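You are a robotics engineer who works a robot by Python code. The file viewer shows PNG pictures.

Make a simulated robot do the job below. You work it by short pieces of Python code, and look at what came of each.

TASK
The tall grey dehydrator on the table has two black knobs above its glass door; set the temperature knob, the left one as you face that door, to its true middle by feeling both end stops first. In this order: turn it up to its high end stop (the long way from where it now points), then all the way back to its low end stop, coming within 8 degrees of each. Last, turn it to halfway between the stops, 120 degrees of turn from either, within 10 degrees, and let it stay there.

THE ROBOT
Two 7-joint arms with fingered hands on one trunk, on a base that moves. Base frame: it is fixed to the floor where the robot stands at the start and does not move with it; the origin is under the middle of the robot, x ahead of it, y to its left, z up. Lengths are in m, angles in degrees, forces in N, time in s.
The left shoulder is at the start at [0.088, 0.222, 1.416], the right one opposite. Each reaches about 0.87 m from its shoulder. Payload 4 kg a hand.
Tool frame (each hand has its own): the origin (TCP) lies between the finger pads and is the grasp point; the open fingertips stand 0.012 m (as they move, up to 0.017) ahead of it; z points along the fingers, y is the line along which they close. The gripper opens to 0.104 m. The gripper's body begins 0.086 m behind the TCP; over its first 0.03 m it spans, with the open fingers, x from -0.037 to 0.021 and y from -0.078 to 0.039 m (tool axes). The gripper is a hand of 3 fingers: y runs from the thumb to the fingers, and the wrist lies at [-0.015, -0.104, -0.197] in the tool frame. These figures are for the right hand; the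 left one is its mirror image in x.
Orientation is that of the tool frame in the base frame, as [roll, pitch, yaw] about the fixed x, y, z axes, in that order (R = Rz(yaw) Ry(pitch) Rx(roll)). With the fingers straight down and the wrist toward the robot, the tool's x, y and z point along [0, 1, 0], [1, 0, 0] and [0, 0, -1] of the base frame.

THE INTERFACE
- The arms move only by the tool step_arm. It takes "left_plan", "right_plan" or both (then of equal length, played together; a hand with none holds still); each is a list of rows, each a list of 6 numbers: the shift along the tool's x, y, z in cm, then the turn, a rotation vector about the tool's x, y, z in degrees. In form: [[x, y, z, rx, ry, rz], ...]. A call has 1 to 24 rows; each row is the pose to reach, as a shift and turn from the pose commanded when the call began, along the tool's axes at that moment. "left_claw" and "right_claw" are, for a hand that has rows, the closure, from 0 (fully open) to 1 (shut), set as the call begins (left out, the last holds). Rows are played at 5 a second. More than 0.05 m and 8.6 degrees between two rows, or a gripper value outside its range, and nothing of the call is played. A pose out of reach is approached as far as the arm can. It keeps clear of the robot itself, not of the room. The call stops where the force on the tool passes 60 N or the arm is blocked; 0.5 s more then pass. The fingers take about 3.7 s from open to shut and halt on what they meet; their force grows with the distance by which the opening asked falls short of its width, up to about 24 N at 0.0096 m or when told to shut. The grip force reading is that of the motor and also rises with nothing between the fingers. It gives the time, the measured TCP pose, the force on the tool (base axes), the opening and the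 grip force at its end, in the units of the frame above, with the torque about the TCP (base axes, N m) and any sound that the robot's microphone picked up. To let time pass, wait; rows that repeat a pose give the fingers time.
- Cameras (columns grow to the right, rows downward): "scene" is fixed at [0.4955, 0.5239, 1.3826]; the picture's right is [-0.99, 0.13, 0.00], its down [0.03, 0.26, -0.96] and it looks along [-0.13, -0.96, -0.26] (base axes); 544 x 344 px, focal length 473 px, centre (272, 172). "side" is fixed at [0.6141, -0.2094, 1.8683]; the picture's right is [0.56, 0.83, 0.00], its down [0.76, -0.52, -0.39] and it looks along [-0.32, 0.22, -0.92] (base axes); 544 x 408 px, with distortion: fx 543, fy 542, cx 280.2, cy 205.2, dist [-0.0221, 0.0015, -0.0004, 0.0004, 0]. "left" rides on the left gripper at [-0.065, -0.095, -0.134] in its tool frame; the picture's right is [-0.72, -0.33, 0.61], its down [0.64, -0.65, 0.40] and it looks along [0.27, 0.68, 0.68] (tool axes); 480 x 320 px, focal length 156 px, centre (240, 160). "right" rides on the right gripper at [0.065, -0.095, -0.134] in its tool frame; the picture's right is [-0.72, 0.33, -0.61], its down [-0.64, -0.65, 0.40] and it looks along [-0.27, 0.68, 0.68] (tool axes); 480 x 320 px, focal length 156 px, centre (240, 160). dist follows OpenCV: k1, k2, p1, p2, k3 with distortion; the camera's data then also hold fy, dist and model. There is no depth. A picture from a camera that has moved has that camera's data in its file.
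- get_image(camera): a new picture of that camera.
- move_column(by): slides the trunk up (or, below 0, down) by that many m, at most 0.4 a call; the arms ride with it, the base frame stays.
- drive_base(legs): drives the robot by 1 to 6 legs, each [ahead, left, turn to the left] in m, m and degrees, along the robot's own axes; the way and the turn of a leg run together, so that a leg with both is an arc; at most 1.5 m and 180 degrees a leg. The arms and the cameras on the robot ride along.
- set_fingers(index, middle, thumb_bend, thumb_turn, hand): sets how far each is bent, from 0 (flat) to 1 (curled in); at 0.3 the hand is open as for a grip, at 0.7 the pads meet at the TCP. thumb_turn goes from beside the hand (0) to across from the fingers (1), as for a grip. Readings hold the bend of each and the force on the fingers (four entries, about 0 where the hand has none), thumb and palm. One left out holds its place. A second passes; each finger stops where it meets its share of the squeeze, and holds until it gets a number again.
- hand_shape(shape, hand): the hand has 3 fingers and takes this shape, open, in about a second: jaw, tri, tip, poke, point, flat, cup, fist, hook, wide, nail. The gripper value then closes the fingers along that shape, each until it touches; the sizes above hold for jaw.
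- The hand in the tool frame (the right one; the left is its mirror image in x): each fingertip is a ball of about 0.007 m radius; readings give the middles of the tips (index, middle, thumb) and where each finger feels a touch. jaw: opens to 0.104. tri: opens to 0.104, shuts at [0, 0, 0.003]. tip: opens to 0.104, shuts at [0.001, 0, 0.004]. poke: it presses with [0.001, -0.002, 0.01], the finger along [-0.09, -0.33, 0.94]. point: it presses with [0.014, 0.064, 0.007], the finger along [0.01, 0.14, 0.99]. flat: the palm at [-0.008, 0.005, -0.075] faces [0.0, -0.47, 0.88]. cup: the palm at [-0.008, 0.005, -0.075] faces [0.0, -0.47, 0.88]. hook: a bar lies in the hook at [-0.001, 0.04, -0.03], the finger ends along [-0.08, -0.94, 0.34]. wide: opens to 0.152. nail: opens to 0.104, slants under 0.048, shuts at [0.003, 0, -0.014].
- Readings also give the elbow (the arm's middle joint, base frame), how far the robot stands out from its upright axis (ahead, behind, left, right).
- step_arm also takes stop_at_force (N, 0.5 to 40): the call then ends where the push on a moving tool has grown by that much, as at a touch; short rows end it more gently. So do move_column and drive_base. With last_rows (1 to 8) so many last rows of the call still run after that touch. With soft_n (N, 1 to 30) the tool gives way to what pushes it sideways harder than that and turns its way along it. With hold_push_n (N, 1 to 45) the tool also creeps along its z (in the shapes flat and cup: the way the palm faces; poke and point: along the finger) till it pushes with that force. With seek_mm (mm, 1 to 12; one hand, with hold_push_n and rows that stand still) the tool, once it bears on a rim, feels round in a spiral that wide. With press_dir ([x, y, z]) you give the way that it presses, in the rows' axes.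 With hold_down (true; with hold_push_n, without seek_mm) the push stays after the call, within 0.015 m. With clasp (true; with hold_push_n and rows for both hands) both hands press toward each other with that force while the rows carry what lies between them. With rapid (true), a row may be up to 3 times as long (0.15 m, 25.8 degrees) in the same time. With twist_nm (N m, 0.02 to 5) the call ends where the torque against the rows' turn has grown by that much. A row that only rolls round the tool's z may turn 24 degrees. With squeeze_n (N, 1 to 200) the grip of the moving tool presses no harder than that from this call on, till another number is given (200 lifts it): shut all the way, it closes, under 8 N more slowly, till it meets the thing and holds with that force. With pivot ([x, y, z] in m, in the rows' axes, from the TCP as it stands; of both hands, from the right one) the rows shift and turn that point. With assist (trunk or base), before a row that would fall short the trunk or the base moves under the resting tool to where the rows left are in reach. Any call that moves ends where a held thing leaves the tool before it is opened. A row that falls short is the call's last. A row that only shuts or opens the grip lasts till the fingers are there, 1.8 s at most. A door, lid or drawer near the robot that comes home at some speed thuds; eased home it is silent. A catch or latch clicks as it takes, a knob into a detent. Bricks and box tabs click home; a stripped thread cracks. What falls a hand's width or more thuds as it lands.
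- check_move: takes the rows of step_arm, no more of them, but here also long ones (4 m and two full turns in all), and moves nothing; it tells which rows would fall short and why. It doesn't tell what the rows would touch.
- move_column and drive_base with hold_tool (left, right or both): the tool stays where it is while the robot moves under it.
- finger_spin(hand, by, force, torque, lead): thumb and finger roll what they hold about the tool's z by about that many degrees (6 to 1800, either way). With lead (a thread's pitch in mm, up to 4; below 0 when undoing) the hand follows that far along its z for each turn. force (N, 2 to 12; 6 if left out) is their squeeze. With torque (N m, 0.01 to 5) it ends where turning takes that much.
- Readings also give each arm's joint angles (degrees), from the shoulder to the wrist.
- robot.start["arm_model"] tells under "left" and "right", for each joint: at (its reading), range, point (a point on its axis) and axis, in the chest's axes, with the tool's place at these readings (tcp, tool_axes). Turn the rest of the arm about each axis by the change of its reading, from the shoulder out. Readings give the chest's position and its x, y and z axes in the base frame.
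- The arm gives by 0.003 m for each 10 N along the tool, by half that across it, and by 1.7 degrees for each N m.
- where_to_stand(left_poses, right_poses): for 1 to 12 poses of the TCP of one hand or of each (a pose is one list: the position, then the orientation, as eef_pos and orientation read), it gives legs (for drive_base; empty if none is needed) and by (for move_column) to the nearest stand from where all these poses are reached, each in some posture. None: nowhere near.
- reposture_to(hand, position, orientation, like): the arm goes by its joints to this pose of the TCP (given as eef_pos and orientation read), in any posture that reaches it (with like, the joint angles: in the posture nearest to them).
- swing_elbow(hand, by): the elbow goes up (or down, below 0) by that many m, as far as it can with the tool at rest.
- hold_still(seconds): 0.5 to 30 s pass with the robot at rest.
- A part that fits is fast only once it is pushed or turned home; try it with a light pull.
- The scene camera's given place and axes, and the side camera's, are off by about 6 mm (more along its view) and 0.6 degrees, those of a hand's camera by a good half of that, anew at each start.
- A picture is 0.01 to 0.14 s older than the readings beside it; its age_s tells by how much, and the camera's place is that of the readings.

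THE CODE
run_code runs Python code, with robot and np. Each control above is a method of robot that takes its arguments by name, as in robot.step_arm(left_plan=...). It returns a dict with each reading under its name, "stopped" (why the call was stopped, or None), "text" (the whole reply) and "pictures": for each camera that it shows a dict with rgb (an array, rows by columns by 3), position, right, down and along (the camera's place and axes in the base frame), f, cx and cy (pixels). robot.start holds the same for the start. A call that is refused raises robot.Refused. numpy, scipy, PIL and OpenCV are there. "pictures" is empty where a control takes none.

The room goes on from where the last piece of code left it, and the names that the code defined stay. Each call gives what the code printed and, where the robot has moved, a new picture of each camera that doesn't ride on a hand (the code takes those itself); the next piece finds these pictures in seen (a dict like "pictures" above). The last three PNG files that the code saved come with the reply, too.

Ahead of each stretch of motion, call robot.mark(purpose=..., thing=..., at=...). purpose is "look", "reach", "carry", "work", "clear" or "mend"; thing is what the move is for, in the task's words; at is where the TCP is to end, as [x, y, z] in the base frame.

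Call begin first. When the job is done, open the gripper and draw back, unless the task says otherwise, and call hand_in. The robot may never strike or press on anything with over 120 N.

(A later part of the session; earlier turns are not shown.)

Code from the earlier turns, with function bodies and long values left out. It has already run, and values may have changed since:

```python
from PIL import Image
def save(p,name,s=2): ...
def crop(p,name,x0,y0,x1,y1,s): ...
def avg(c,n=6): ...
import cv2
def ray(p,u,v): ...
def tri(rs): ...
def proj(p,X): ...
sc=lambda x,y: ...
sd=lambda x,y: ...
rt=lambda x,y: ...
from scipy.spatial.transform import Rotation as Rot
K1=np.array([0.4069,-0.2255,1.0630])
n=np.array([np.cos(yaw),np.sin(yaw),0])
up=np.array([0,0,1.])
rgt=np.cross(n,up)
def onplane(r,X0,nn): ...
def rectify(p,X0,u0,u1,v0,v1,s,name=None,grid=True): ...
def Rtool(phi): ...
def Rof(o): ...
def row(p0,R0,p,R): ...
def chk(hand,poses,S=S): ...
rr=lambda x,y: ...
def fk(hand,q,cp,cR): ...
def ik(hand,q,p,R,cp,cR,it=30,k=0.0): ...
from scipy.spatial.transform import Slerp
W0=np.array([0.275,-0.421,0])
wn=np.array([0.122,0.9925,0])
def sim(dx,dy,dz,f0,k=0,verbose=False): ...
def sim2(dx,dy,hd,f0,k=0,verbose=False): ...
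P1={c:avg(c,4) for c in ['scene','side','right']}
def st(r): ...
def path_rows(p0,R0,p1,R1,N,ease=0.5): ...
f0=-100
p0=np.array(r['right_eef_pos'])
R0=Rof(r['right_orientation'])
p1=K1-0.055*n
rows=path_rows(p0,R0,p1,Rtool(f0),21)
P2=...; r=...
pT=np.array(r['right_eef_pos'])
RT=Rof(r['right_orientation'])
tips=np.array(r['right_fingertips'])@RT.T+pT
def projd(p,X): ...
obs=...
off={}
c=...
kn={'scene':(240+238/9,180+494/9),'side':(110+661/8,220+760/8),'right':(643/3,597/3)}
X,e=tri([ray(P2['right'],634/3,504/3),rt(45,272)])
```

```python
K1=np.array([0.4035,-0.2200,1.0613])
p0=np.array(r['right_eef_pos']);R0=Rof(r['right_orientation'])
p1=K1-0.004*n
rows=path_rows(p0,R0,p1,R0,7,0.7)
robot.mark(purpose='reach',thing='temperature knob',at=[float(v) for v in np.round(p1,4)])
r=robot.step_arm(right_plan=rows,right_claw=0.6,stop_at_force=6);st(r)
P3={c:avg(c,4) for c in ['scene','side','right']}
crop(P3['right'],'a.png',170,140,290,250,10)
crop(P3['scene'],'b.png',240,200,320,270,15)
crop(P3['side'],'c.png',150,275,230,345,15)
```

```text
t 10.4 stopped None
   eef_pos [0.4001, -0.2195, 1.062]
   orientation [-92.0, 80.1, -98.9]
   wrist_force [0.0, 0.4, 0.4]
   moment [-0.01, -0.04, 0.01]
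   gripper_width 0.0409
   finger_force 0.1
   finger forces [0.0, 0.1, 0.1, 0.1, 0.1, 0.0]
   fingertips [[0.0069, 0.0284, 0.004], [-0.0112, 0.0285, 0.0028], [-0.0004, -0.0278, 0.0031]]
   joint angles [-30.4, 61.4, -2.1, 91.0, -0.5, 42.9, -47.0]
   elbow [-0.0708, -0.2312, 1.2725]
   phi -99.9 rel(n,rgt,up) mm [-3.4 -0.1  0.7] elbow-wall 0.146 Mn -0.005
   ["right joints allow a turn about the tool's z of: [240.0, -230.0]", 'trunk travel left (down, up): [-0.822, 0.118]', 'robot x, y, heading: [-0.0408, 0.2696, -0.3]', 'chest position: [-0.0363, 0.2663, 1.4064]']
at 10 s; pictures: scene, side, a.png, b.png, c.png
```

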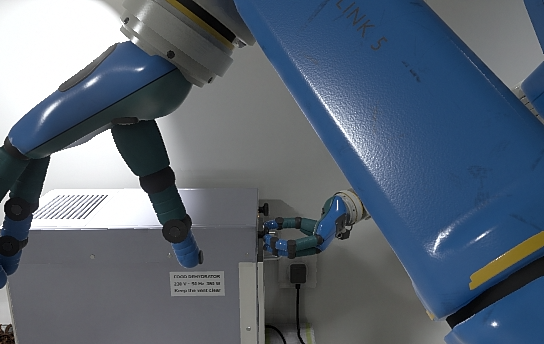

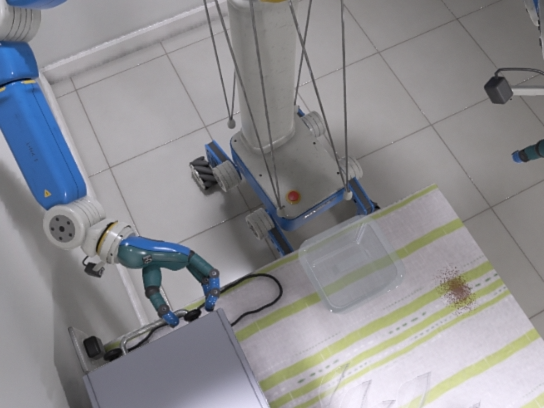

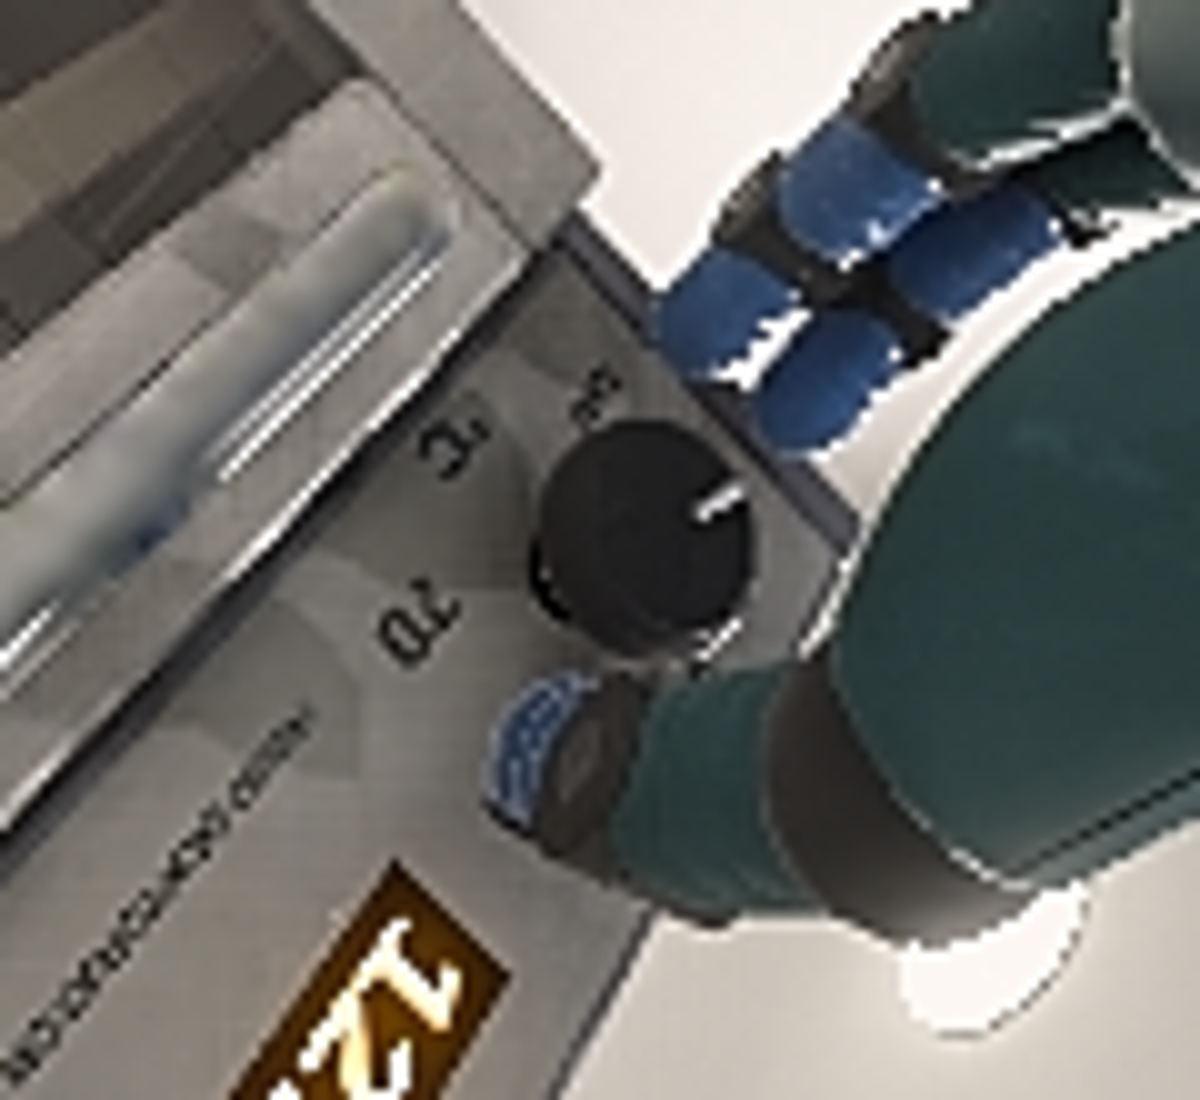

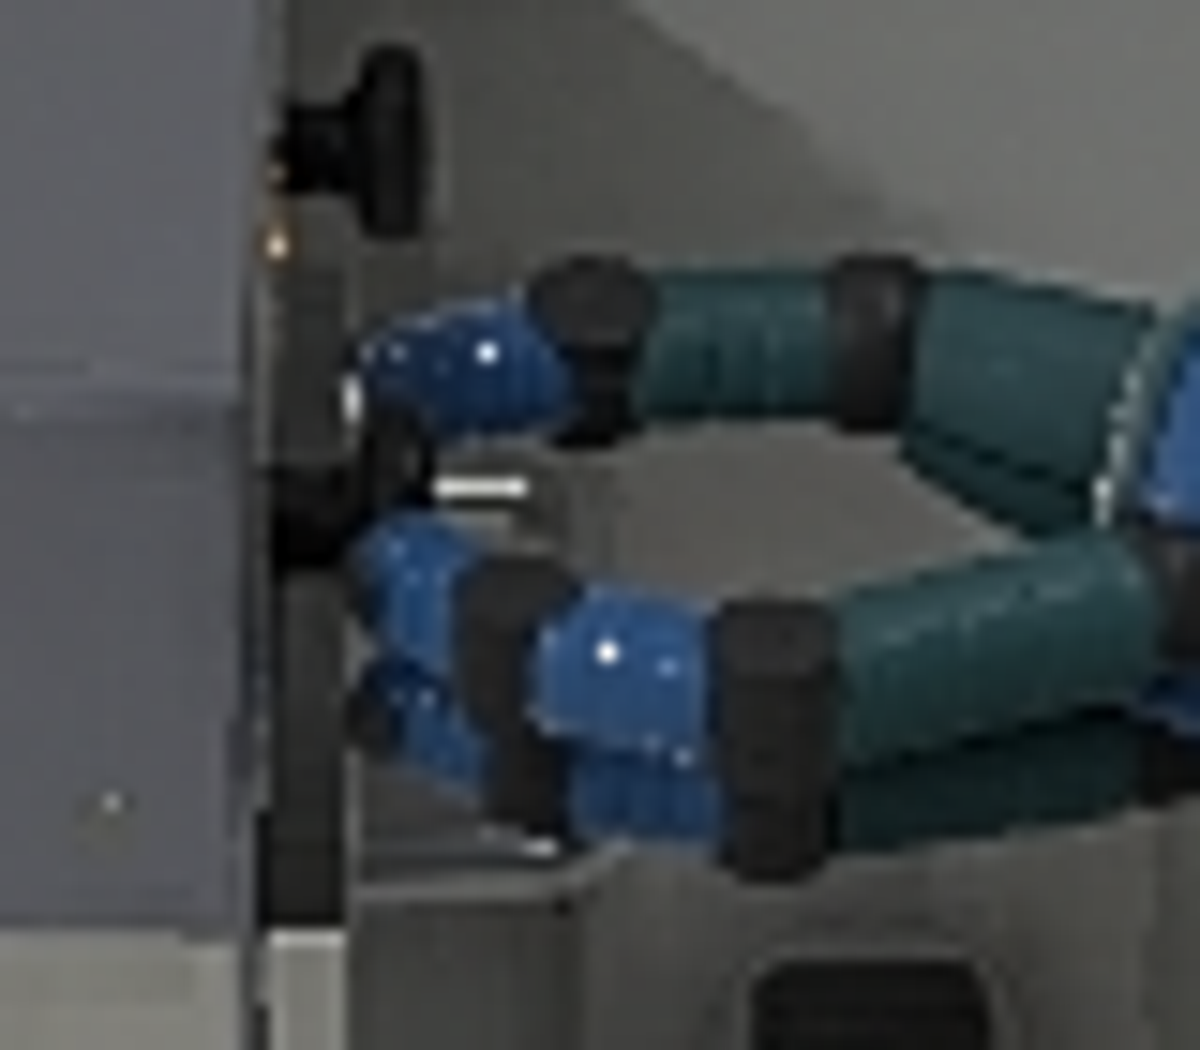

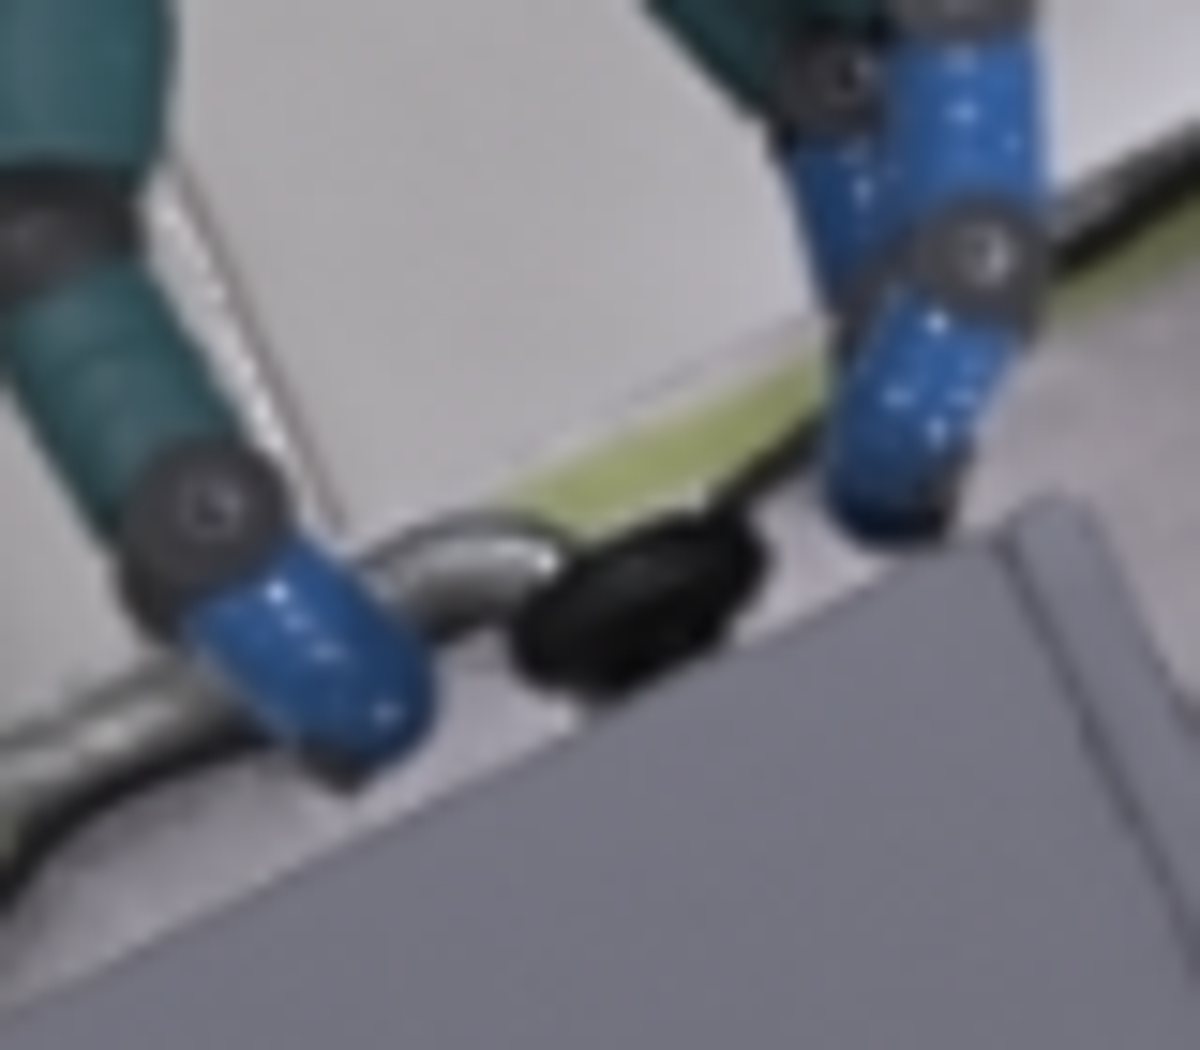

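```python
r3=r
robot.mark(purpose='reach',thing='temperature knob',at=[0.402,-0.220,1.062])
r=robot.step_arm(right_plan=[[0.03,0,0.1,0,0,0],[0.05,0,0.2,0,0,0]]+[[0.05,0,0.2,0,0,0]]*4,right_claw=1.0,squeeze_n=15);st(r)
print([l for l in r['text'].split('\n') if l.startswith('right')])
def pics():
    Q={c:avg(c,4) for c in ['scene','side','right']}
    crop(Q['right'],'a.png',170,140,290,250,8)
    crop(Q['scene'],'b.png',240,200,320,270,11)
    crop(Q['side'],'c.png',150,275,230,345,11)
    return Q
P4=pics()
```

```text
t 12.1 stopped None
   eef_pos [0.4024, -0.2216, 1.0606]
   orientation [-92.0, 80.1, -98.9]
   wrist_force [-0.7, -0.2, 0.8]
   moment [0.04, -0.05, -0.01]
   gripper_width 0.0212
   finger_force 10.1
   finger forces [6.4, 2.2, 0.1, 0.1, 7.2, 0.0]
   fingertips [[0.0059, 0.0158, 0.0039], [-0.0111, 0.0162, 0.004], [0.0007, -0.0191, 0.0032]]
   joint angles [-29.9, 61.3, -2.4, 90.5, -0.6, 43.0, -47.0]
   elbow [-0.0683, -0.2288, 1.2687]
   phi -99.9 rel(n,rgt,up) mm [-0.9  1.7 -0.7] elbow-wall 0.149 Mn 0.046
   ["right joints allow a turn about the tool's z of: [240.0, -230.0]", 'trunk travel left (down, up): [-0.822, 0.118]', 'robot x, y, heading: [-0.0408, 0.2696, -0.3]', 'chest position: [-0.0369, 0.2664, 1.4064]']
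['right_eef_pos: [0.4024, -0.2216, 1.0606]', 'right_orientation: [-92.0, 80.1, -98.9]', 'right_wrist_force: [-0.7, -0.2, 0.8]', 'right_mean force: [-0.17, 0.18, -0.2]', 'right_moment: [0.04, -0.05, -0.01]', 'right_gripper_width: 0.0212', 'right_finger_force: 10.1', 'right_shape: jaw', 'right_bend: [0.63, 0.63, 0.61, 1.0]', 'right_finger forces: [6.4, 2.2, 0.1, 0.1, 7.2, 0.0]', 'right_fingertips: [[0.0059, 0.0158, 0.0039], [-0.0111, 0.0162, 0.004], [0.0007, -0.0191, 0.0032]]', 'right_touch: [[0.0041, 0.0121, 0.0048], [-0.0082, 0.0107, 0.0053], [0.0004, -0.0138, 0.0047]]', 'right_joint angles: [-29.9, 61.3, -2.4, 90.5, -0.6, 43.0, -47.0]', 'right_elbow: [-0.0683, -0.2288, 1.2687]', "right joints allow a turn about the tool's z of: [240.0, -230.0]"]
at 12 s; pictures: scene, side, a.png, b.png, c.png
```

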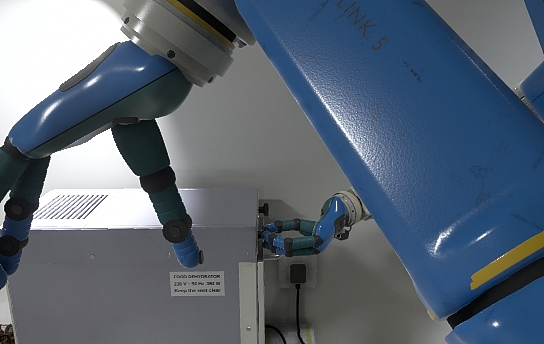

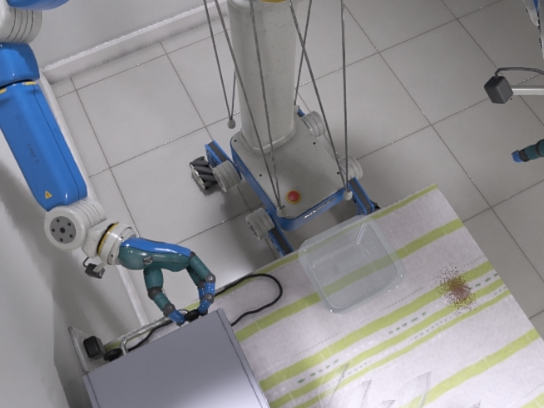

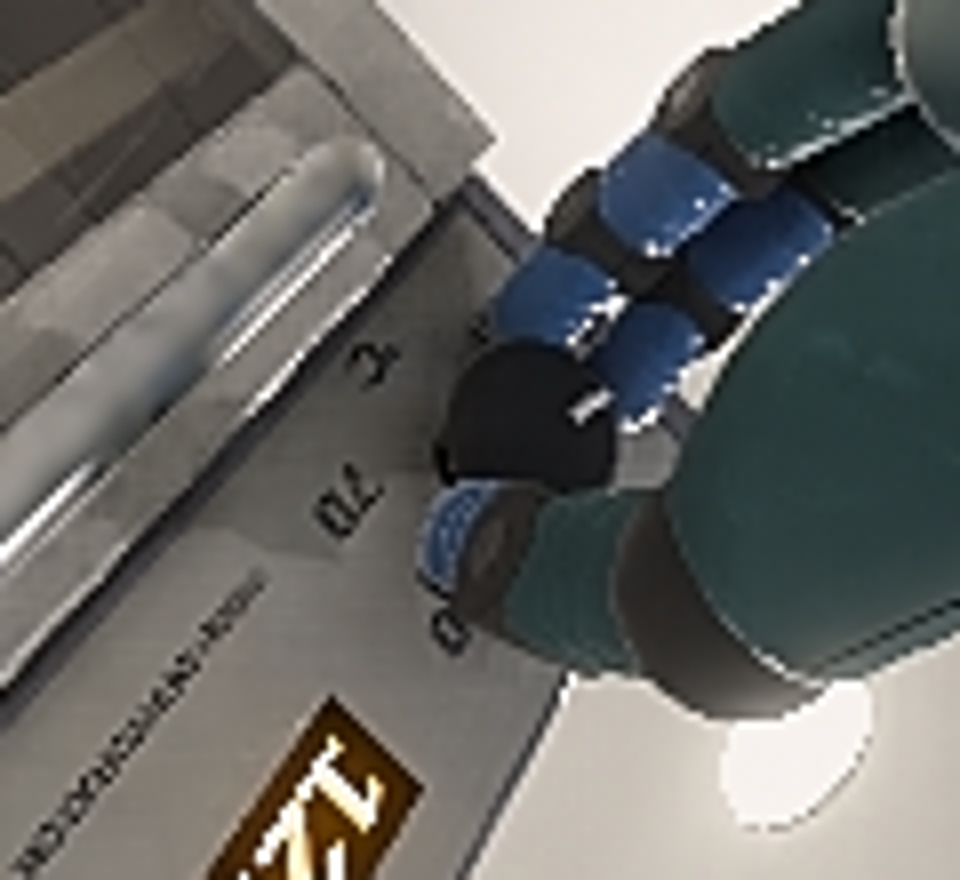

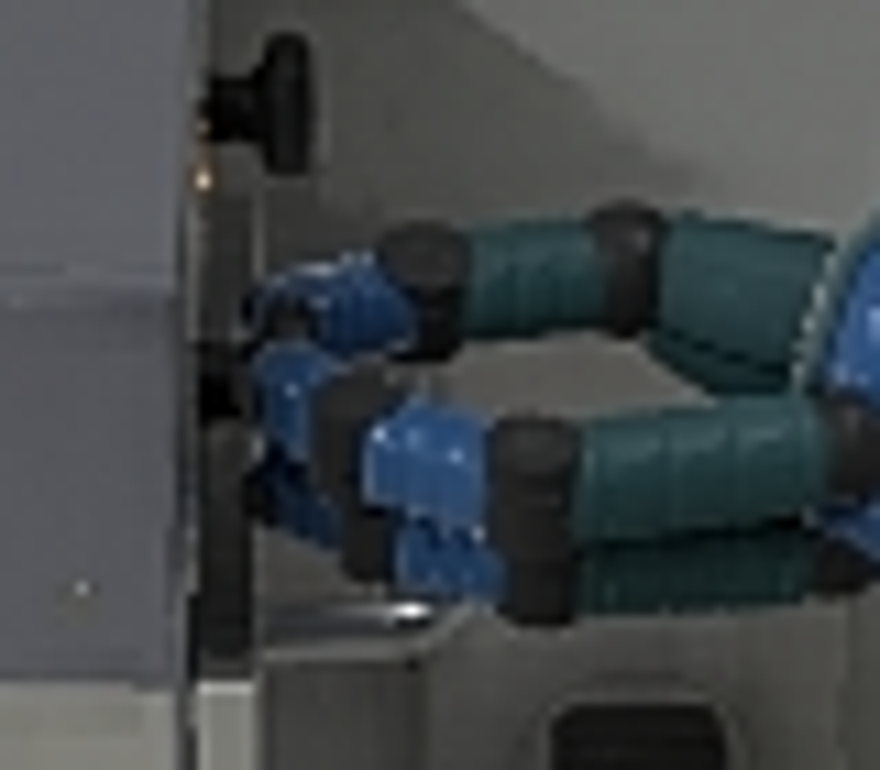

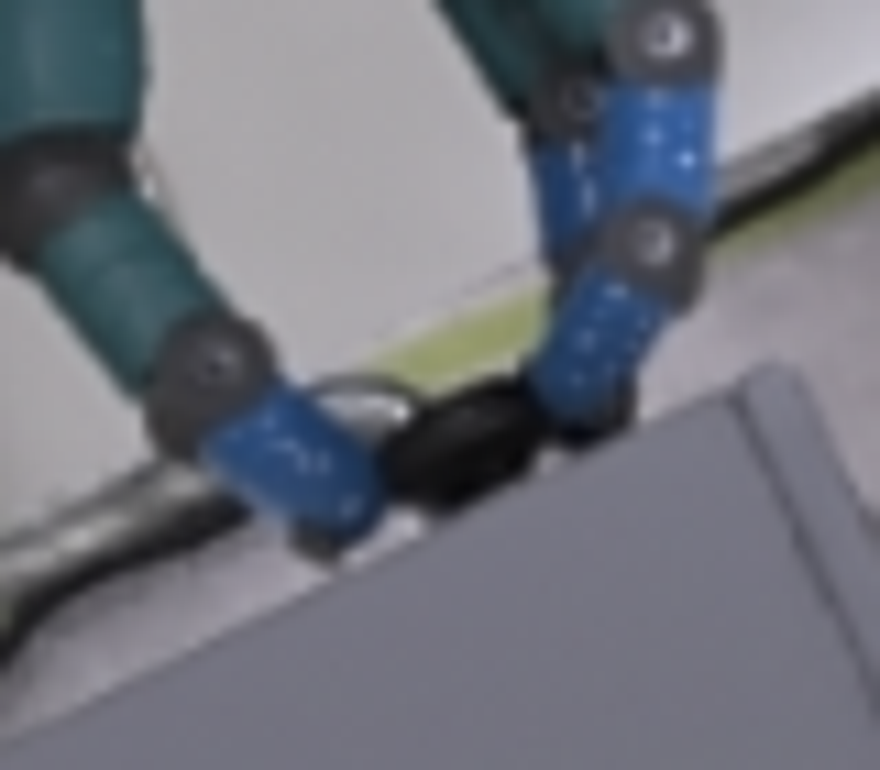

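```python
r4=r
steps=[5,10]+[13]*11+[11,9,6,5,4,4,4,4,4,4,4]
ang=np.cumsum(steps);print(len(ang),ang)
rows=[[0,0,0,0,0,float(a)] for a in ang]
c=robot.check_move(right_plan=rows);print(c['text'])
if 'every row' in c['text']:
    robot.mark(purpose='work',thing='temperature knob',at=[0.402,-0.221,1.061])
    r=robot.step_arm(right_plan=rows,twist_nm=0.15,squeeze_n=22);st(r);print(r.get('right_touch'))
    P5=pics()
```

```text
24 [  5  15  28  41  54  67  80  93 106 119 132 145 158 169 178 184 189 193
 197 201 205 209 213 217]
every row is in reach
right fingertips at the last pose, as now bent (base frame): [[0.405, -0.238, 1.059], [0.406, -0.231, 1.044], [0.408, -0.205, 1.07]]
t 17.2 stopped stopped in row 21 (right hand): the torque grew by the amount asked; the commanded pose is now the measured one
   eef_pos [0.4002, -0.2222, 1.0643]
   orientation [-86.6, -76.9, -100.7]
   wrist_force [-3.4, -1.3, 1.9]
   moment [-0.08, 0.05, -0.01]
   gripper_width 0.016
   finger_force 22.4
   finger forces [13.3, 9.4, 0.1, 0.0, 18.6, 0.0]
   fingertips [[0.0059, 0.0138, 0.0039], [-0.0113, 0.0153, 0.0034], [-0.0045, -0.0181, 0.0009]]
   joint angles [-26.6, 16.1, 5.9, 110.8, 115.9, 35.9, 7.4]
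   elbow [-0.098, -0.0385, 1.1229]
   phi 103.1 rel(n,rgt,up) mm [-3.   2.6  3. ] elbow-wall 0.334 Mn -0.085
   ["right joints allow a turn about the tool's z of: [40.0, -360.0]", 'trunk travel left (down, up): [-0.822, 0.118]', 'robot x, y, heading: [-0.0408, 0.2696, -0.3]', 'chest position: [-0.0381, 0.2677, 1.4062]', 'stopped in row 21 (right hand): the torque grew by the amount asked; the commanded pose is now the measured one']
[[0.0035, 0.0104, 0.0053], [-0.0097, 0.0112, 0.0055], [-0.0039, -0.014, 0.0042]]
at 17 s; pictures: scene, side, a.png, b.png, c.png
```

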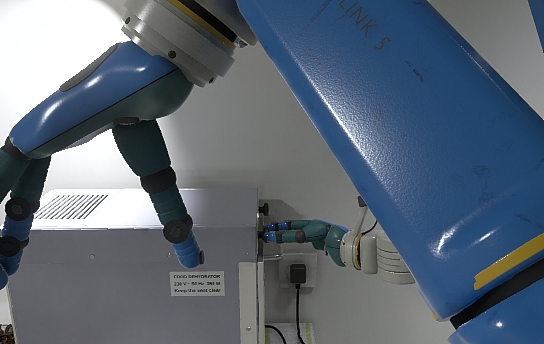

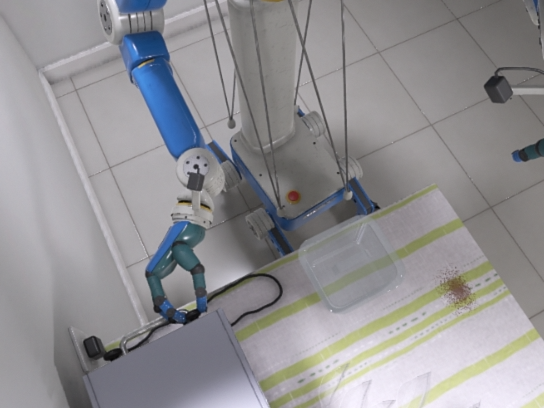

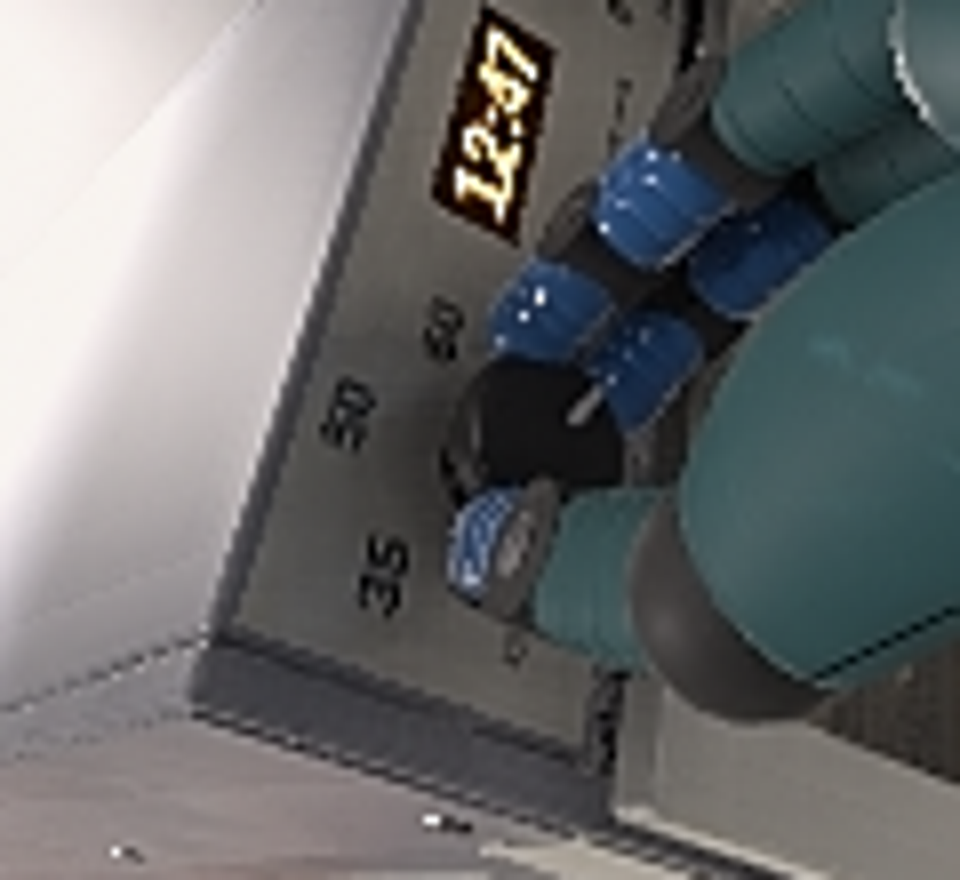

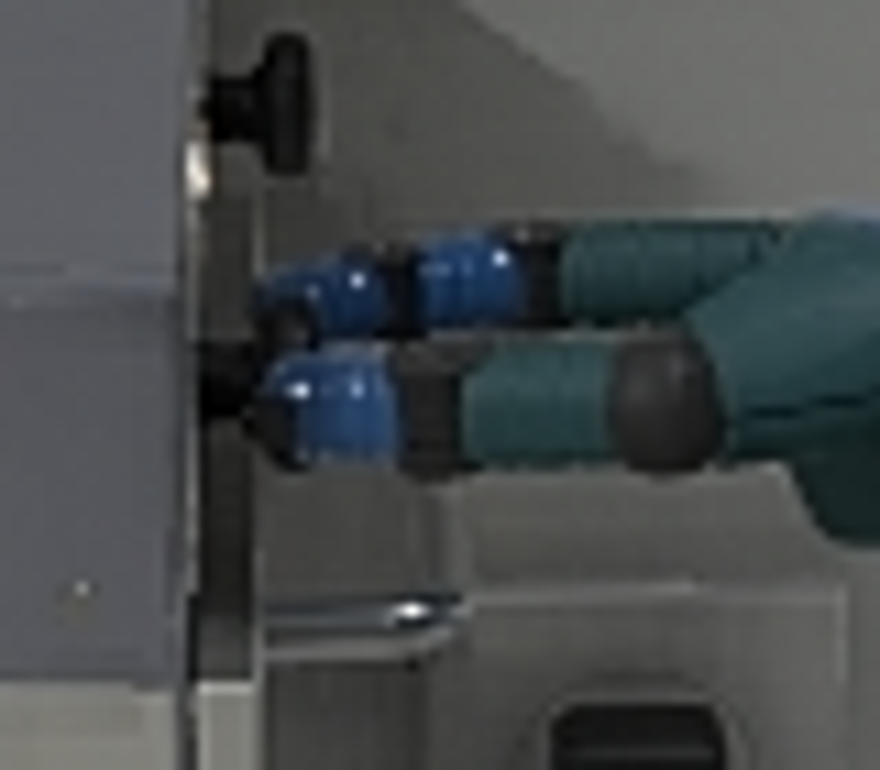

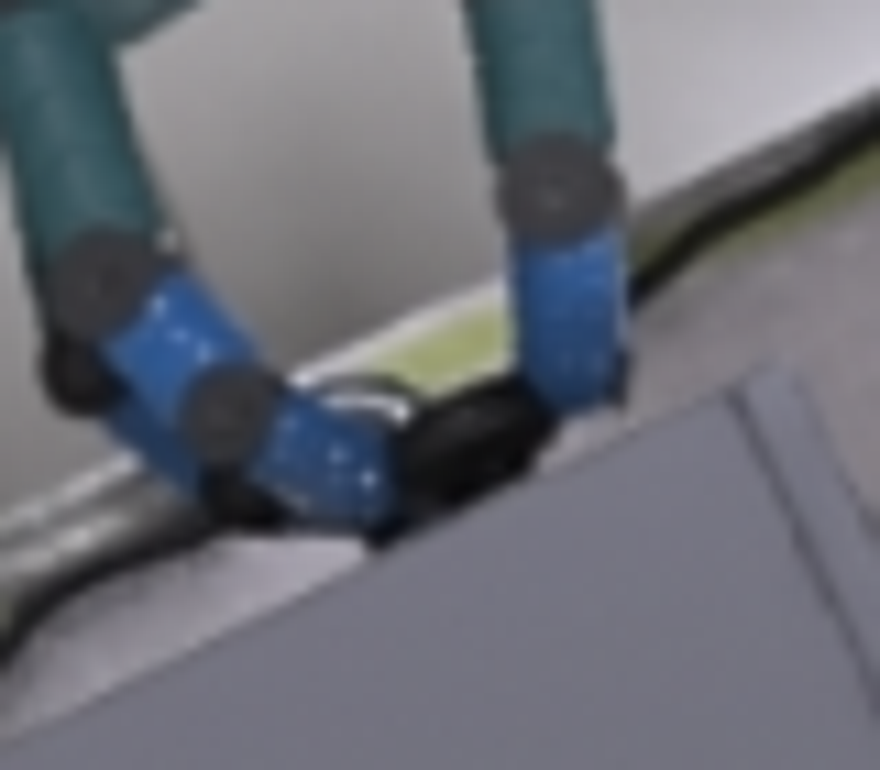

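```python
r5=r
def face(p): return rectify(p,K1-0.0045*n,-40,40,-40,40,7,grid=False)
def pointer(p,show=None):
    s=10
    im=rectify(p,K1-0.0045*n,-25,25,-25,25,s,grid=False);return im
Image.fromarray(np.hstack([face(Q['right']) for Q in (P3,P4,P5)])).save('a.png')
```

```text
at 17 s; pictures: a.png
```

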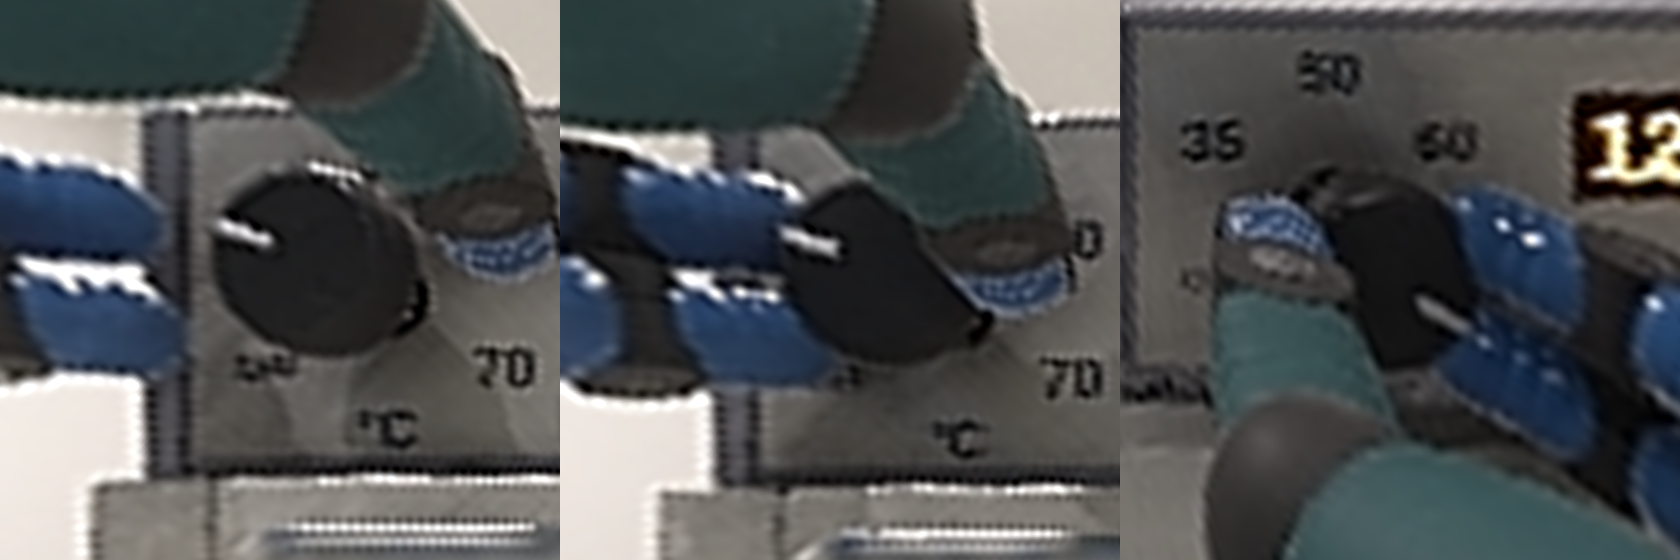

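```python
def centre(r):
    T=np.array(r['right_touch'])[:,:2]
    A=2*(T[1:]-T[0]);b=(T[1:]**2).sum(1)-(T[0]**2).sum();return np.linalg.lstsq(A,b,rcond=None)[0]
c0=centre(r);print('centre',c0)
c0=np.array([-0.0032,-0.0007]);g=np.array([-0.0015,-0.0004])
steps=[4,8]+[17]*11+[15,12,8,5,4,4,4,4,4,4,4]
ang=-np.cumsum(steps);print(len(ang),ang)
def turn_rows(ang,c0,g,dz):
    rows=[]
    for i,a in enumerate(ang):
        s=min(1,(i+1)/2);gg=c0+(g-c0)*s;t=np.radians(a)
        xy=c0-np.array([[np.cos(t),-np.sin(t)],[np.sin(t),np.cos(t)]])@gg
        rows.append([round(float(xy[0]*100),3),round(float(xy[1]*100),3),dz*s,0,0,float(a)])
    return rows
rows=turn_rows(ang,c0,g,0.15)
q=r['right_joint angles'];cp=np.array(r['chest position']);cR=np.array(r['chest axes']).T;cl=[]
for a in ang:
    q,e=ik('right',q,K1,Rtool(103+a),cp,cR,10);cl.append((fk('right',q,cp,cR)[2][3]-W0)@wn)
print(np.round(cl,3),q.round())
c=robot.check_move(right_plan=rows);print(c['text'])
if 'every row' in c['text'] and min(cl)>0.11:
    robot.mark(purpose='work',thing='temperature knob',at=[0.402,-0.221,1.061])
    try:
        r=robot.step_arm(right_plan=rows,twist_nm=0.25);st(r);print(r.get('right_touch'))
        P6=pics();Image.fromarray(np.hstack([face(Q['right']) for Q in (P5,P6)])).save('a.png')
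    except robot.Refused as e: print('refused',e)
```

```text
centre [-0.00379751 -0.00070895]
24 [  -4  -12  -29  -46  -63  -80  -97 -114 -131 -148 -165 -182 -199 -214
 -226 -234 -239 -243 -247 -251 -255 -259 -263 -267]
[0.334 0.336 0.328 0.307 0.289 0.271 0.255 0.238 0.22  0.203 0.186 0.171
 0.158 0.148 0.14  0.135 0.131 0.128 0.126 0.123 0.12  0.117 0.115 0.113] [-34.  82. -11. 114. -28. -12. -59.]
every row is in reach
right fingertips at the last pose, as now bent (base frame): [[0.407, -0.225, 1.045], [0.409, -0.209, 1.049], [0.405, -0.224, 1.079]]
t 22.5 stopped None
   eef_pos [0.4007, -0.2205, 1.0613]
   orientation [-89.5, 16.3, -97.2]
   wrist_force [-5.4, 3.3, 0.5]
   moment [0.17, -0.02, 0.01]
   gripper_width 0.0147
   finger_force 21.7
   finger forces [15.4, 8.3, 0.0, 0.0, 20.1, 0.0]
   fingertips [[0.0041, 0.015, 0.0034], [-0.0113, 0.0121, 0.0034], [0.0043, -0.0187, 0.0035]]
   joint angles [-35.9, 79.8, -8.3, 114.1, -24.1, -11.6, -63.9]
   elbow [-0.0483, -0.2614, 1.3595]
   phi -163.7 rel(n,rgt,up) mm [-2.7  0.8  0. ] elbow-wall 0.119 Mn 0.171
   ["right joints allow a turn about the tool's z of: [300.0, -160.0]", 'trunk travel left (down, up): [-0.822, 0.118]', 'robot x, y, heading: [-0.0408, 0.2696, -0.3]', 'chest position: [-0.0385, 0.268, 1.4059]']
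[[0.0033, 0.011, 0.0059], [-0.0085, 0.009, 0.0046], [0.0026, -0.0143, 0.0051]]
at 23 s; pictures: scene, side, b.png, c.png, a.png
```

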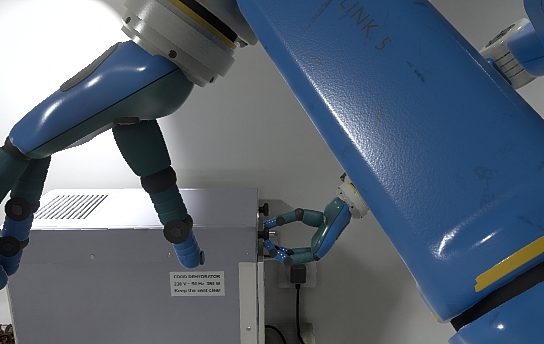

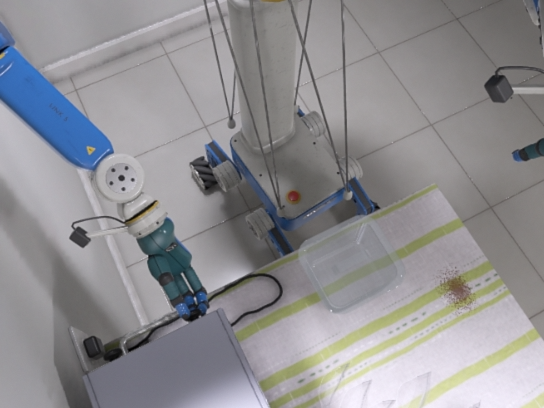

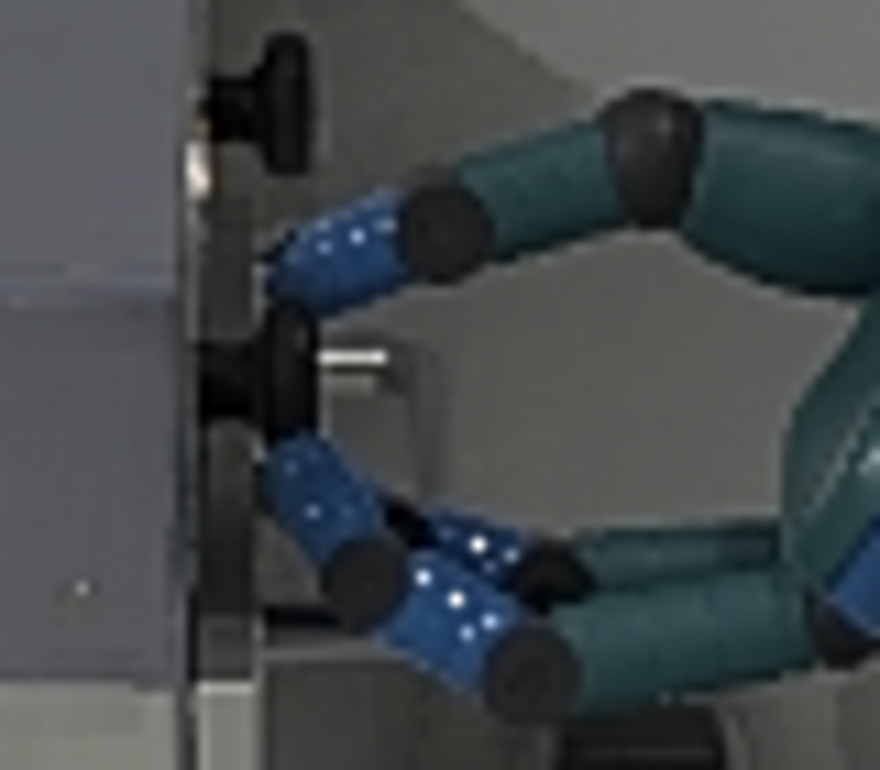

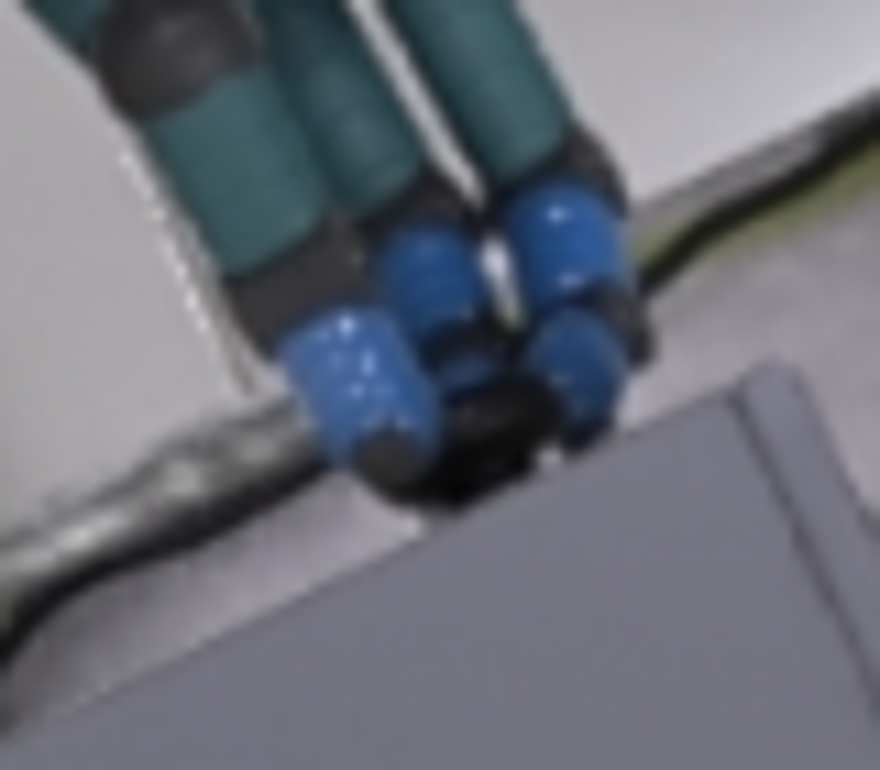

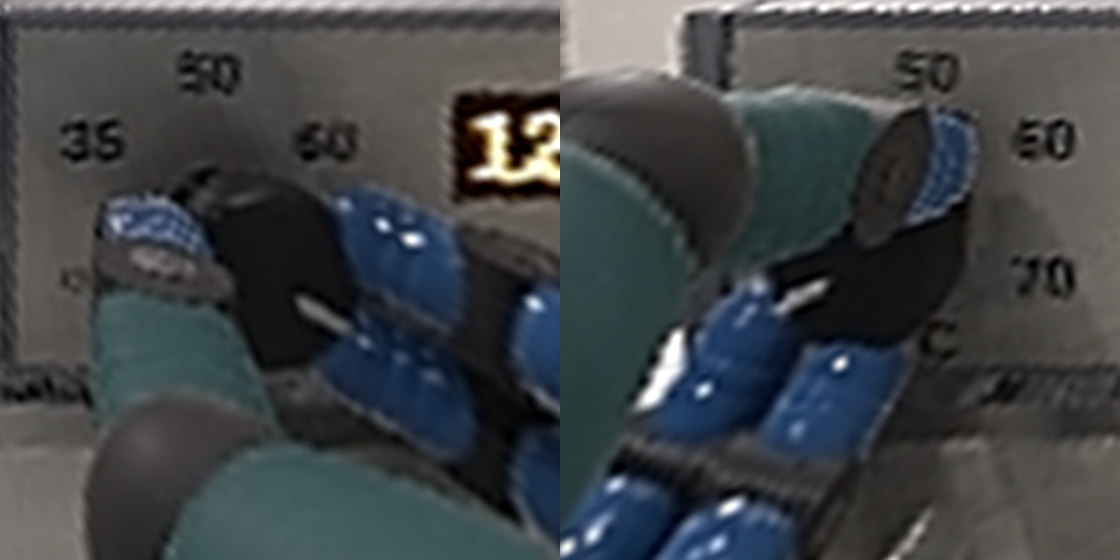

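```python
r6=r
steps=[4,8,14,16,16,16,16,15,13,10,6,3]
ang=np.cumsum(steps);print(ang)
rows=turn_rows(ang,np.array([-0.0008,-0.0008]),np.array([-0.0015,-0.0004]),0.1)
robot.mark(purpose='work',thing='temperature knob',at=[0.402,-0.221,1.061])
r=robot.step_arm(right_plan=rows);st(r);print(r.get('right_touch'))
P7=pics();Image.fromarray(np.hstack([face(Q['right']) for Q in (P5,P6,P7)])).save('a.png')
```

```text
[  4  12  26  42  58  74  90 105 118 128 134 137]
t 25.4 stopped None
   eef_pos [0.4004, -0.2185, 1.0615]
   orientation [89.4, 27.1, 82.8]
   wrist_force [-8.6, 4.4, -0.7]
   moment [-0.04, -0.05, 0.0]
   gripper_width 0.0147
   finger_force 21.7
   finger forces [15.0, 8.2, 0.0, 0.0, 19.6, 0.0]
   fingertips [[0.006, 0.0134, 0.0043], [-0.011, 0.0137, 0.0041], [-0.0014, -0.0185, 0.0029]]
   joint angles [-18.1, 41.5, -5.4, 71.6, 23.2, 71.9, -8.7]
   elbow [-0.039, -0.1646, 1.1705]
   phi -27.1 rel(n,rgt,up) mm [-3.3 -1.1  0.2] elbow-wall 0.216 Mn -0.034
   ["right joints allow a turn about the tool's z of: [170.0, -300.0]", 'trunk travel left (down, up): [-0.822, 0.118]', 'robot x, y, heading: [-0.0408, 0.2696, -0.3]', 'chest position: [-0.0397, 0.2685, 1.4063]']
[[0.0048, 0.0102, 0.0053], [-0.0093, 0.0117, 0.0061], [-0.0021, -0.013, 0.0052]]
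at 25 s; pictures: scene, side, b.png, c.png, a.png
```

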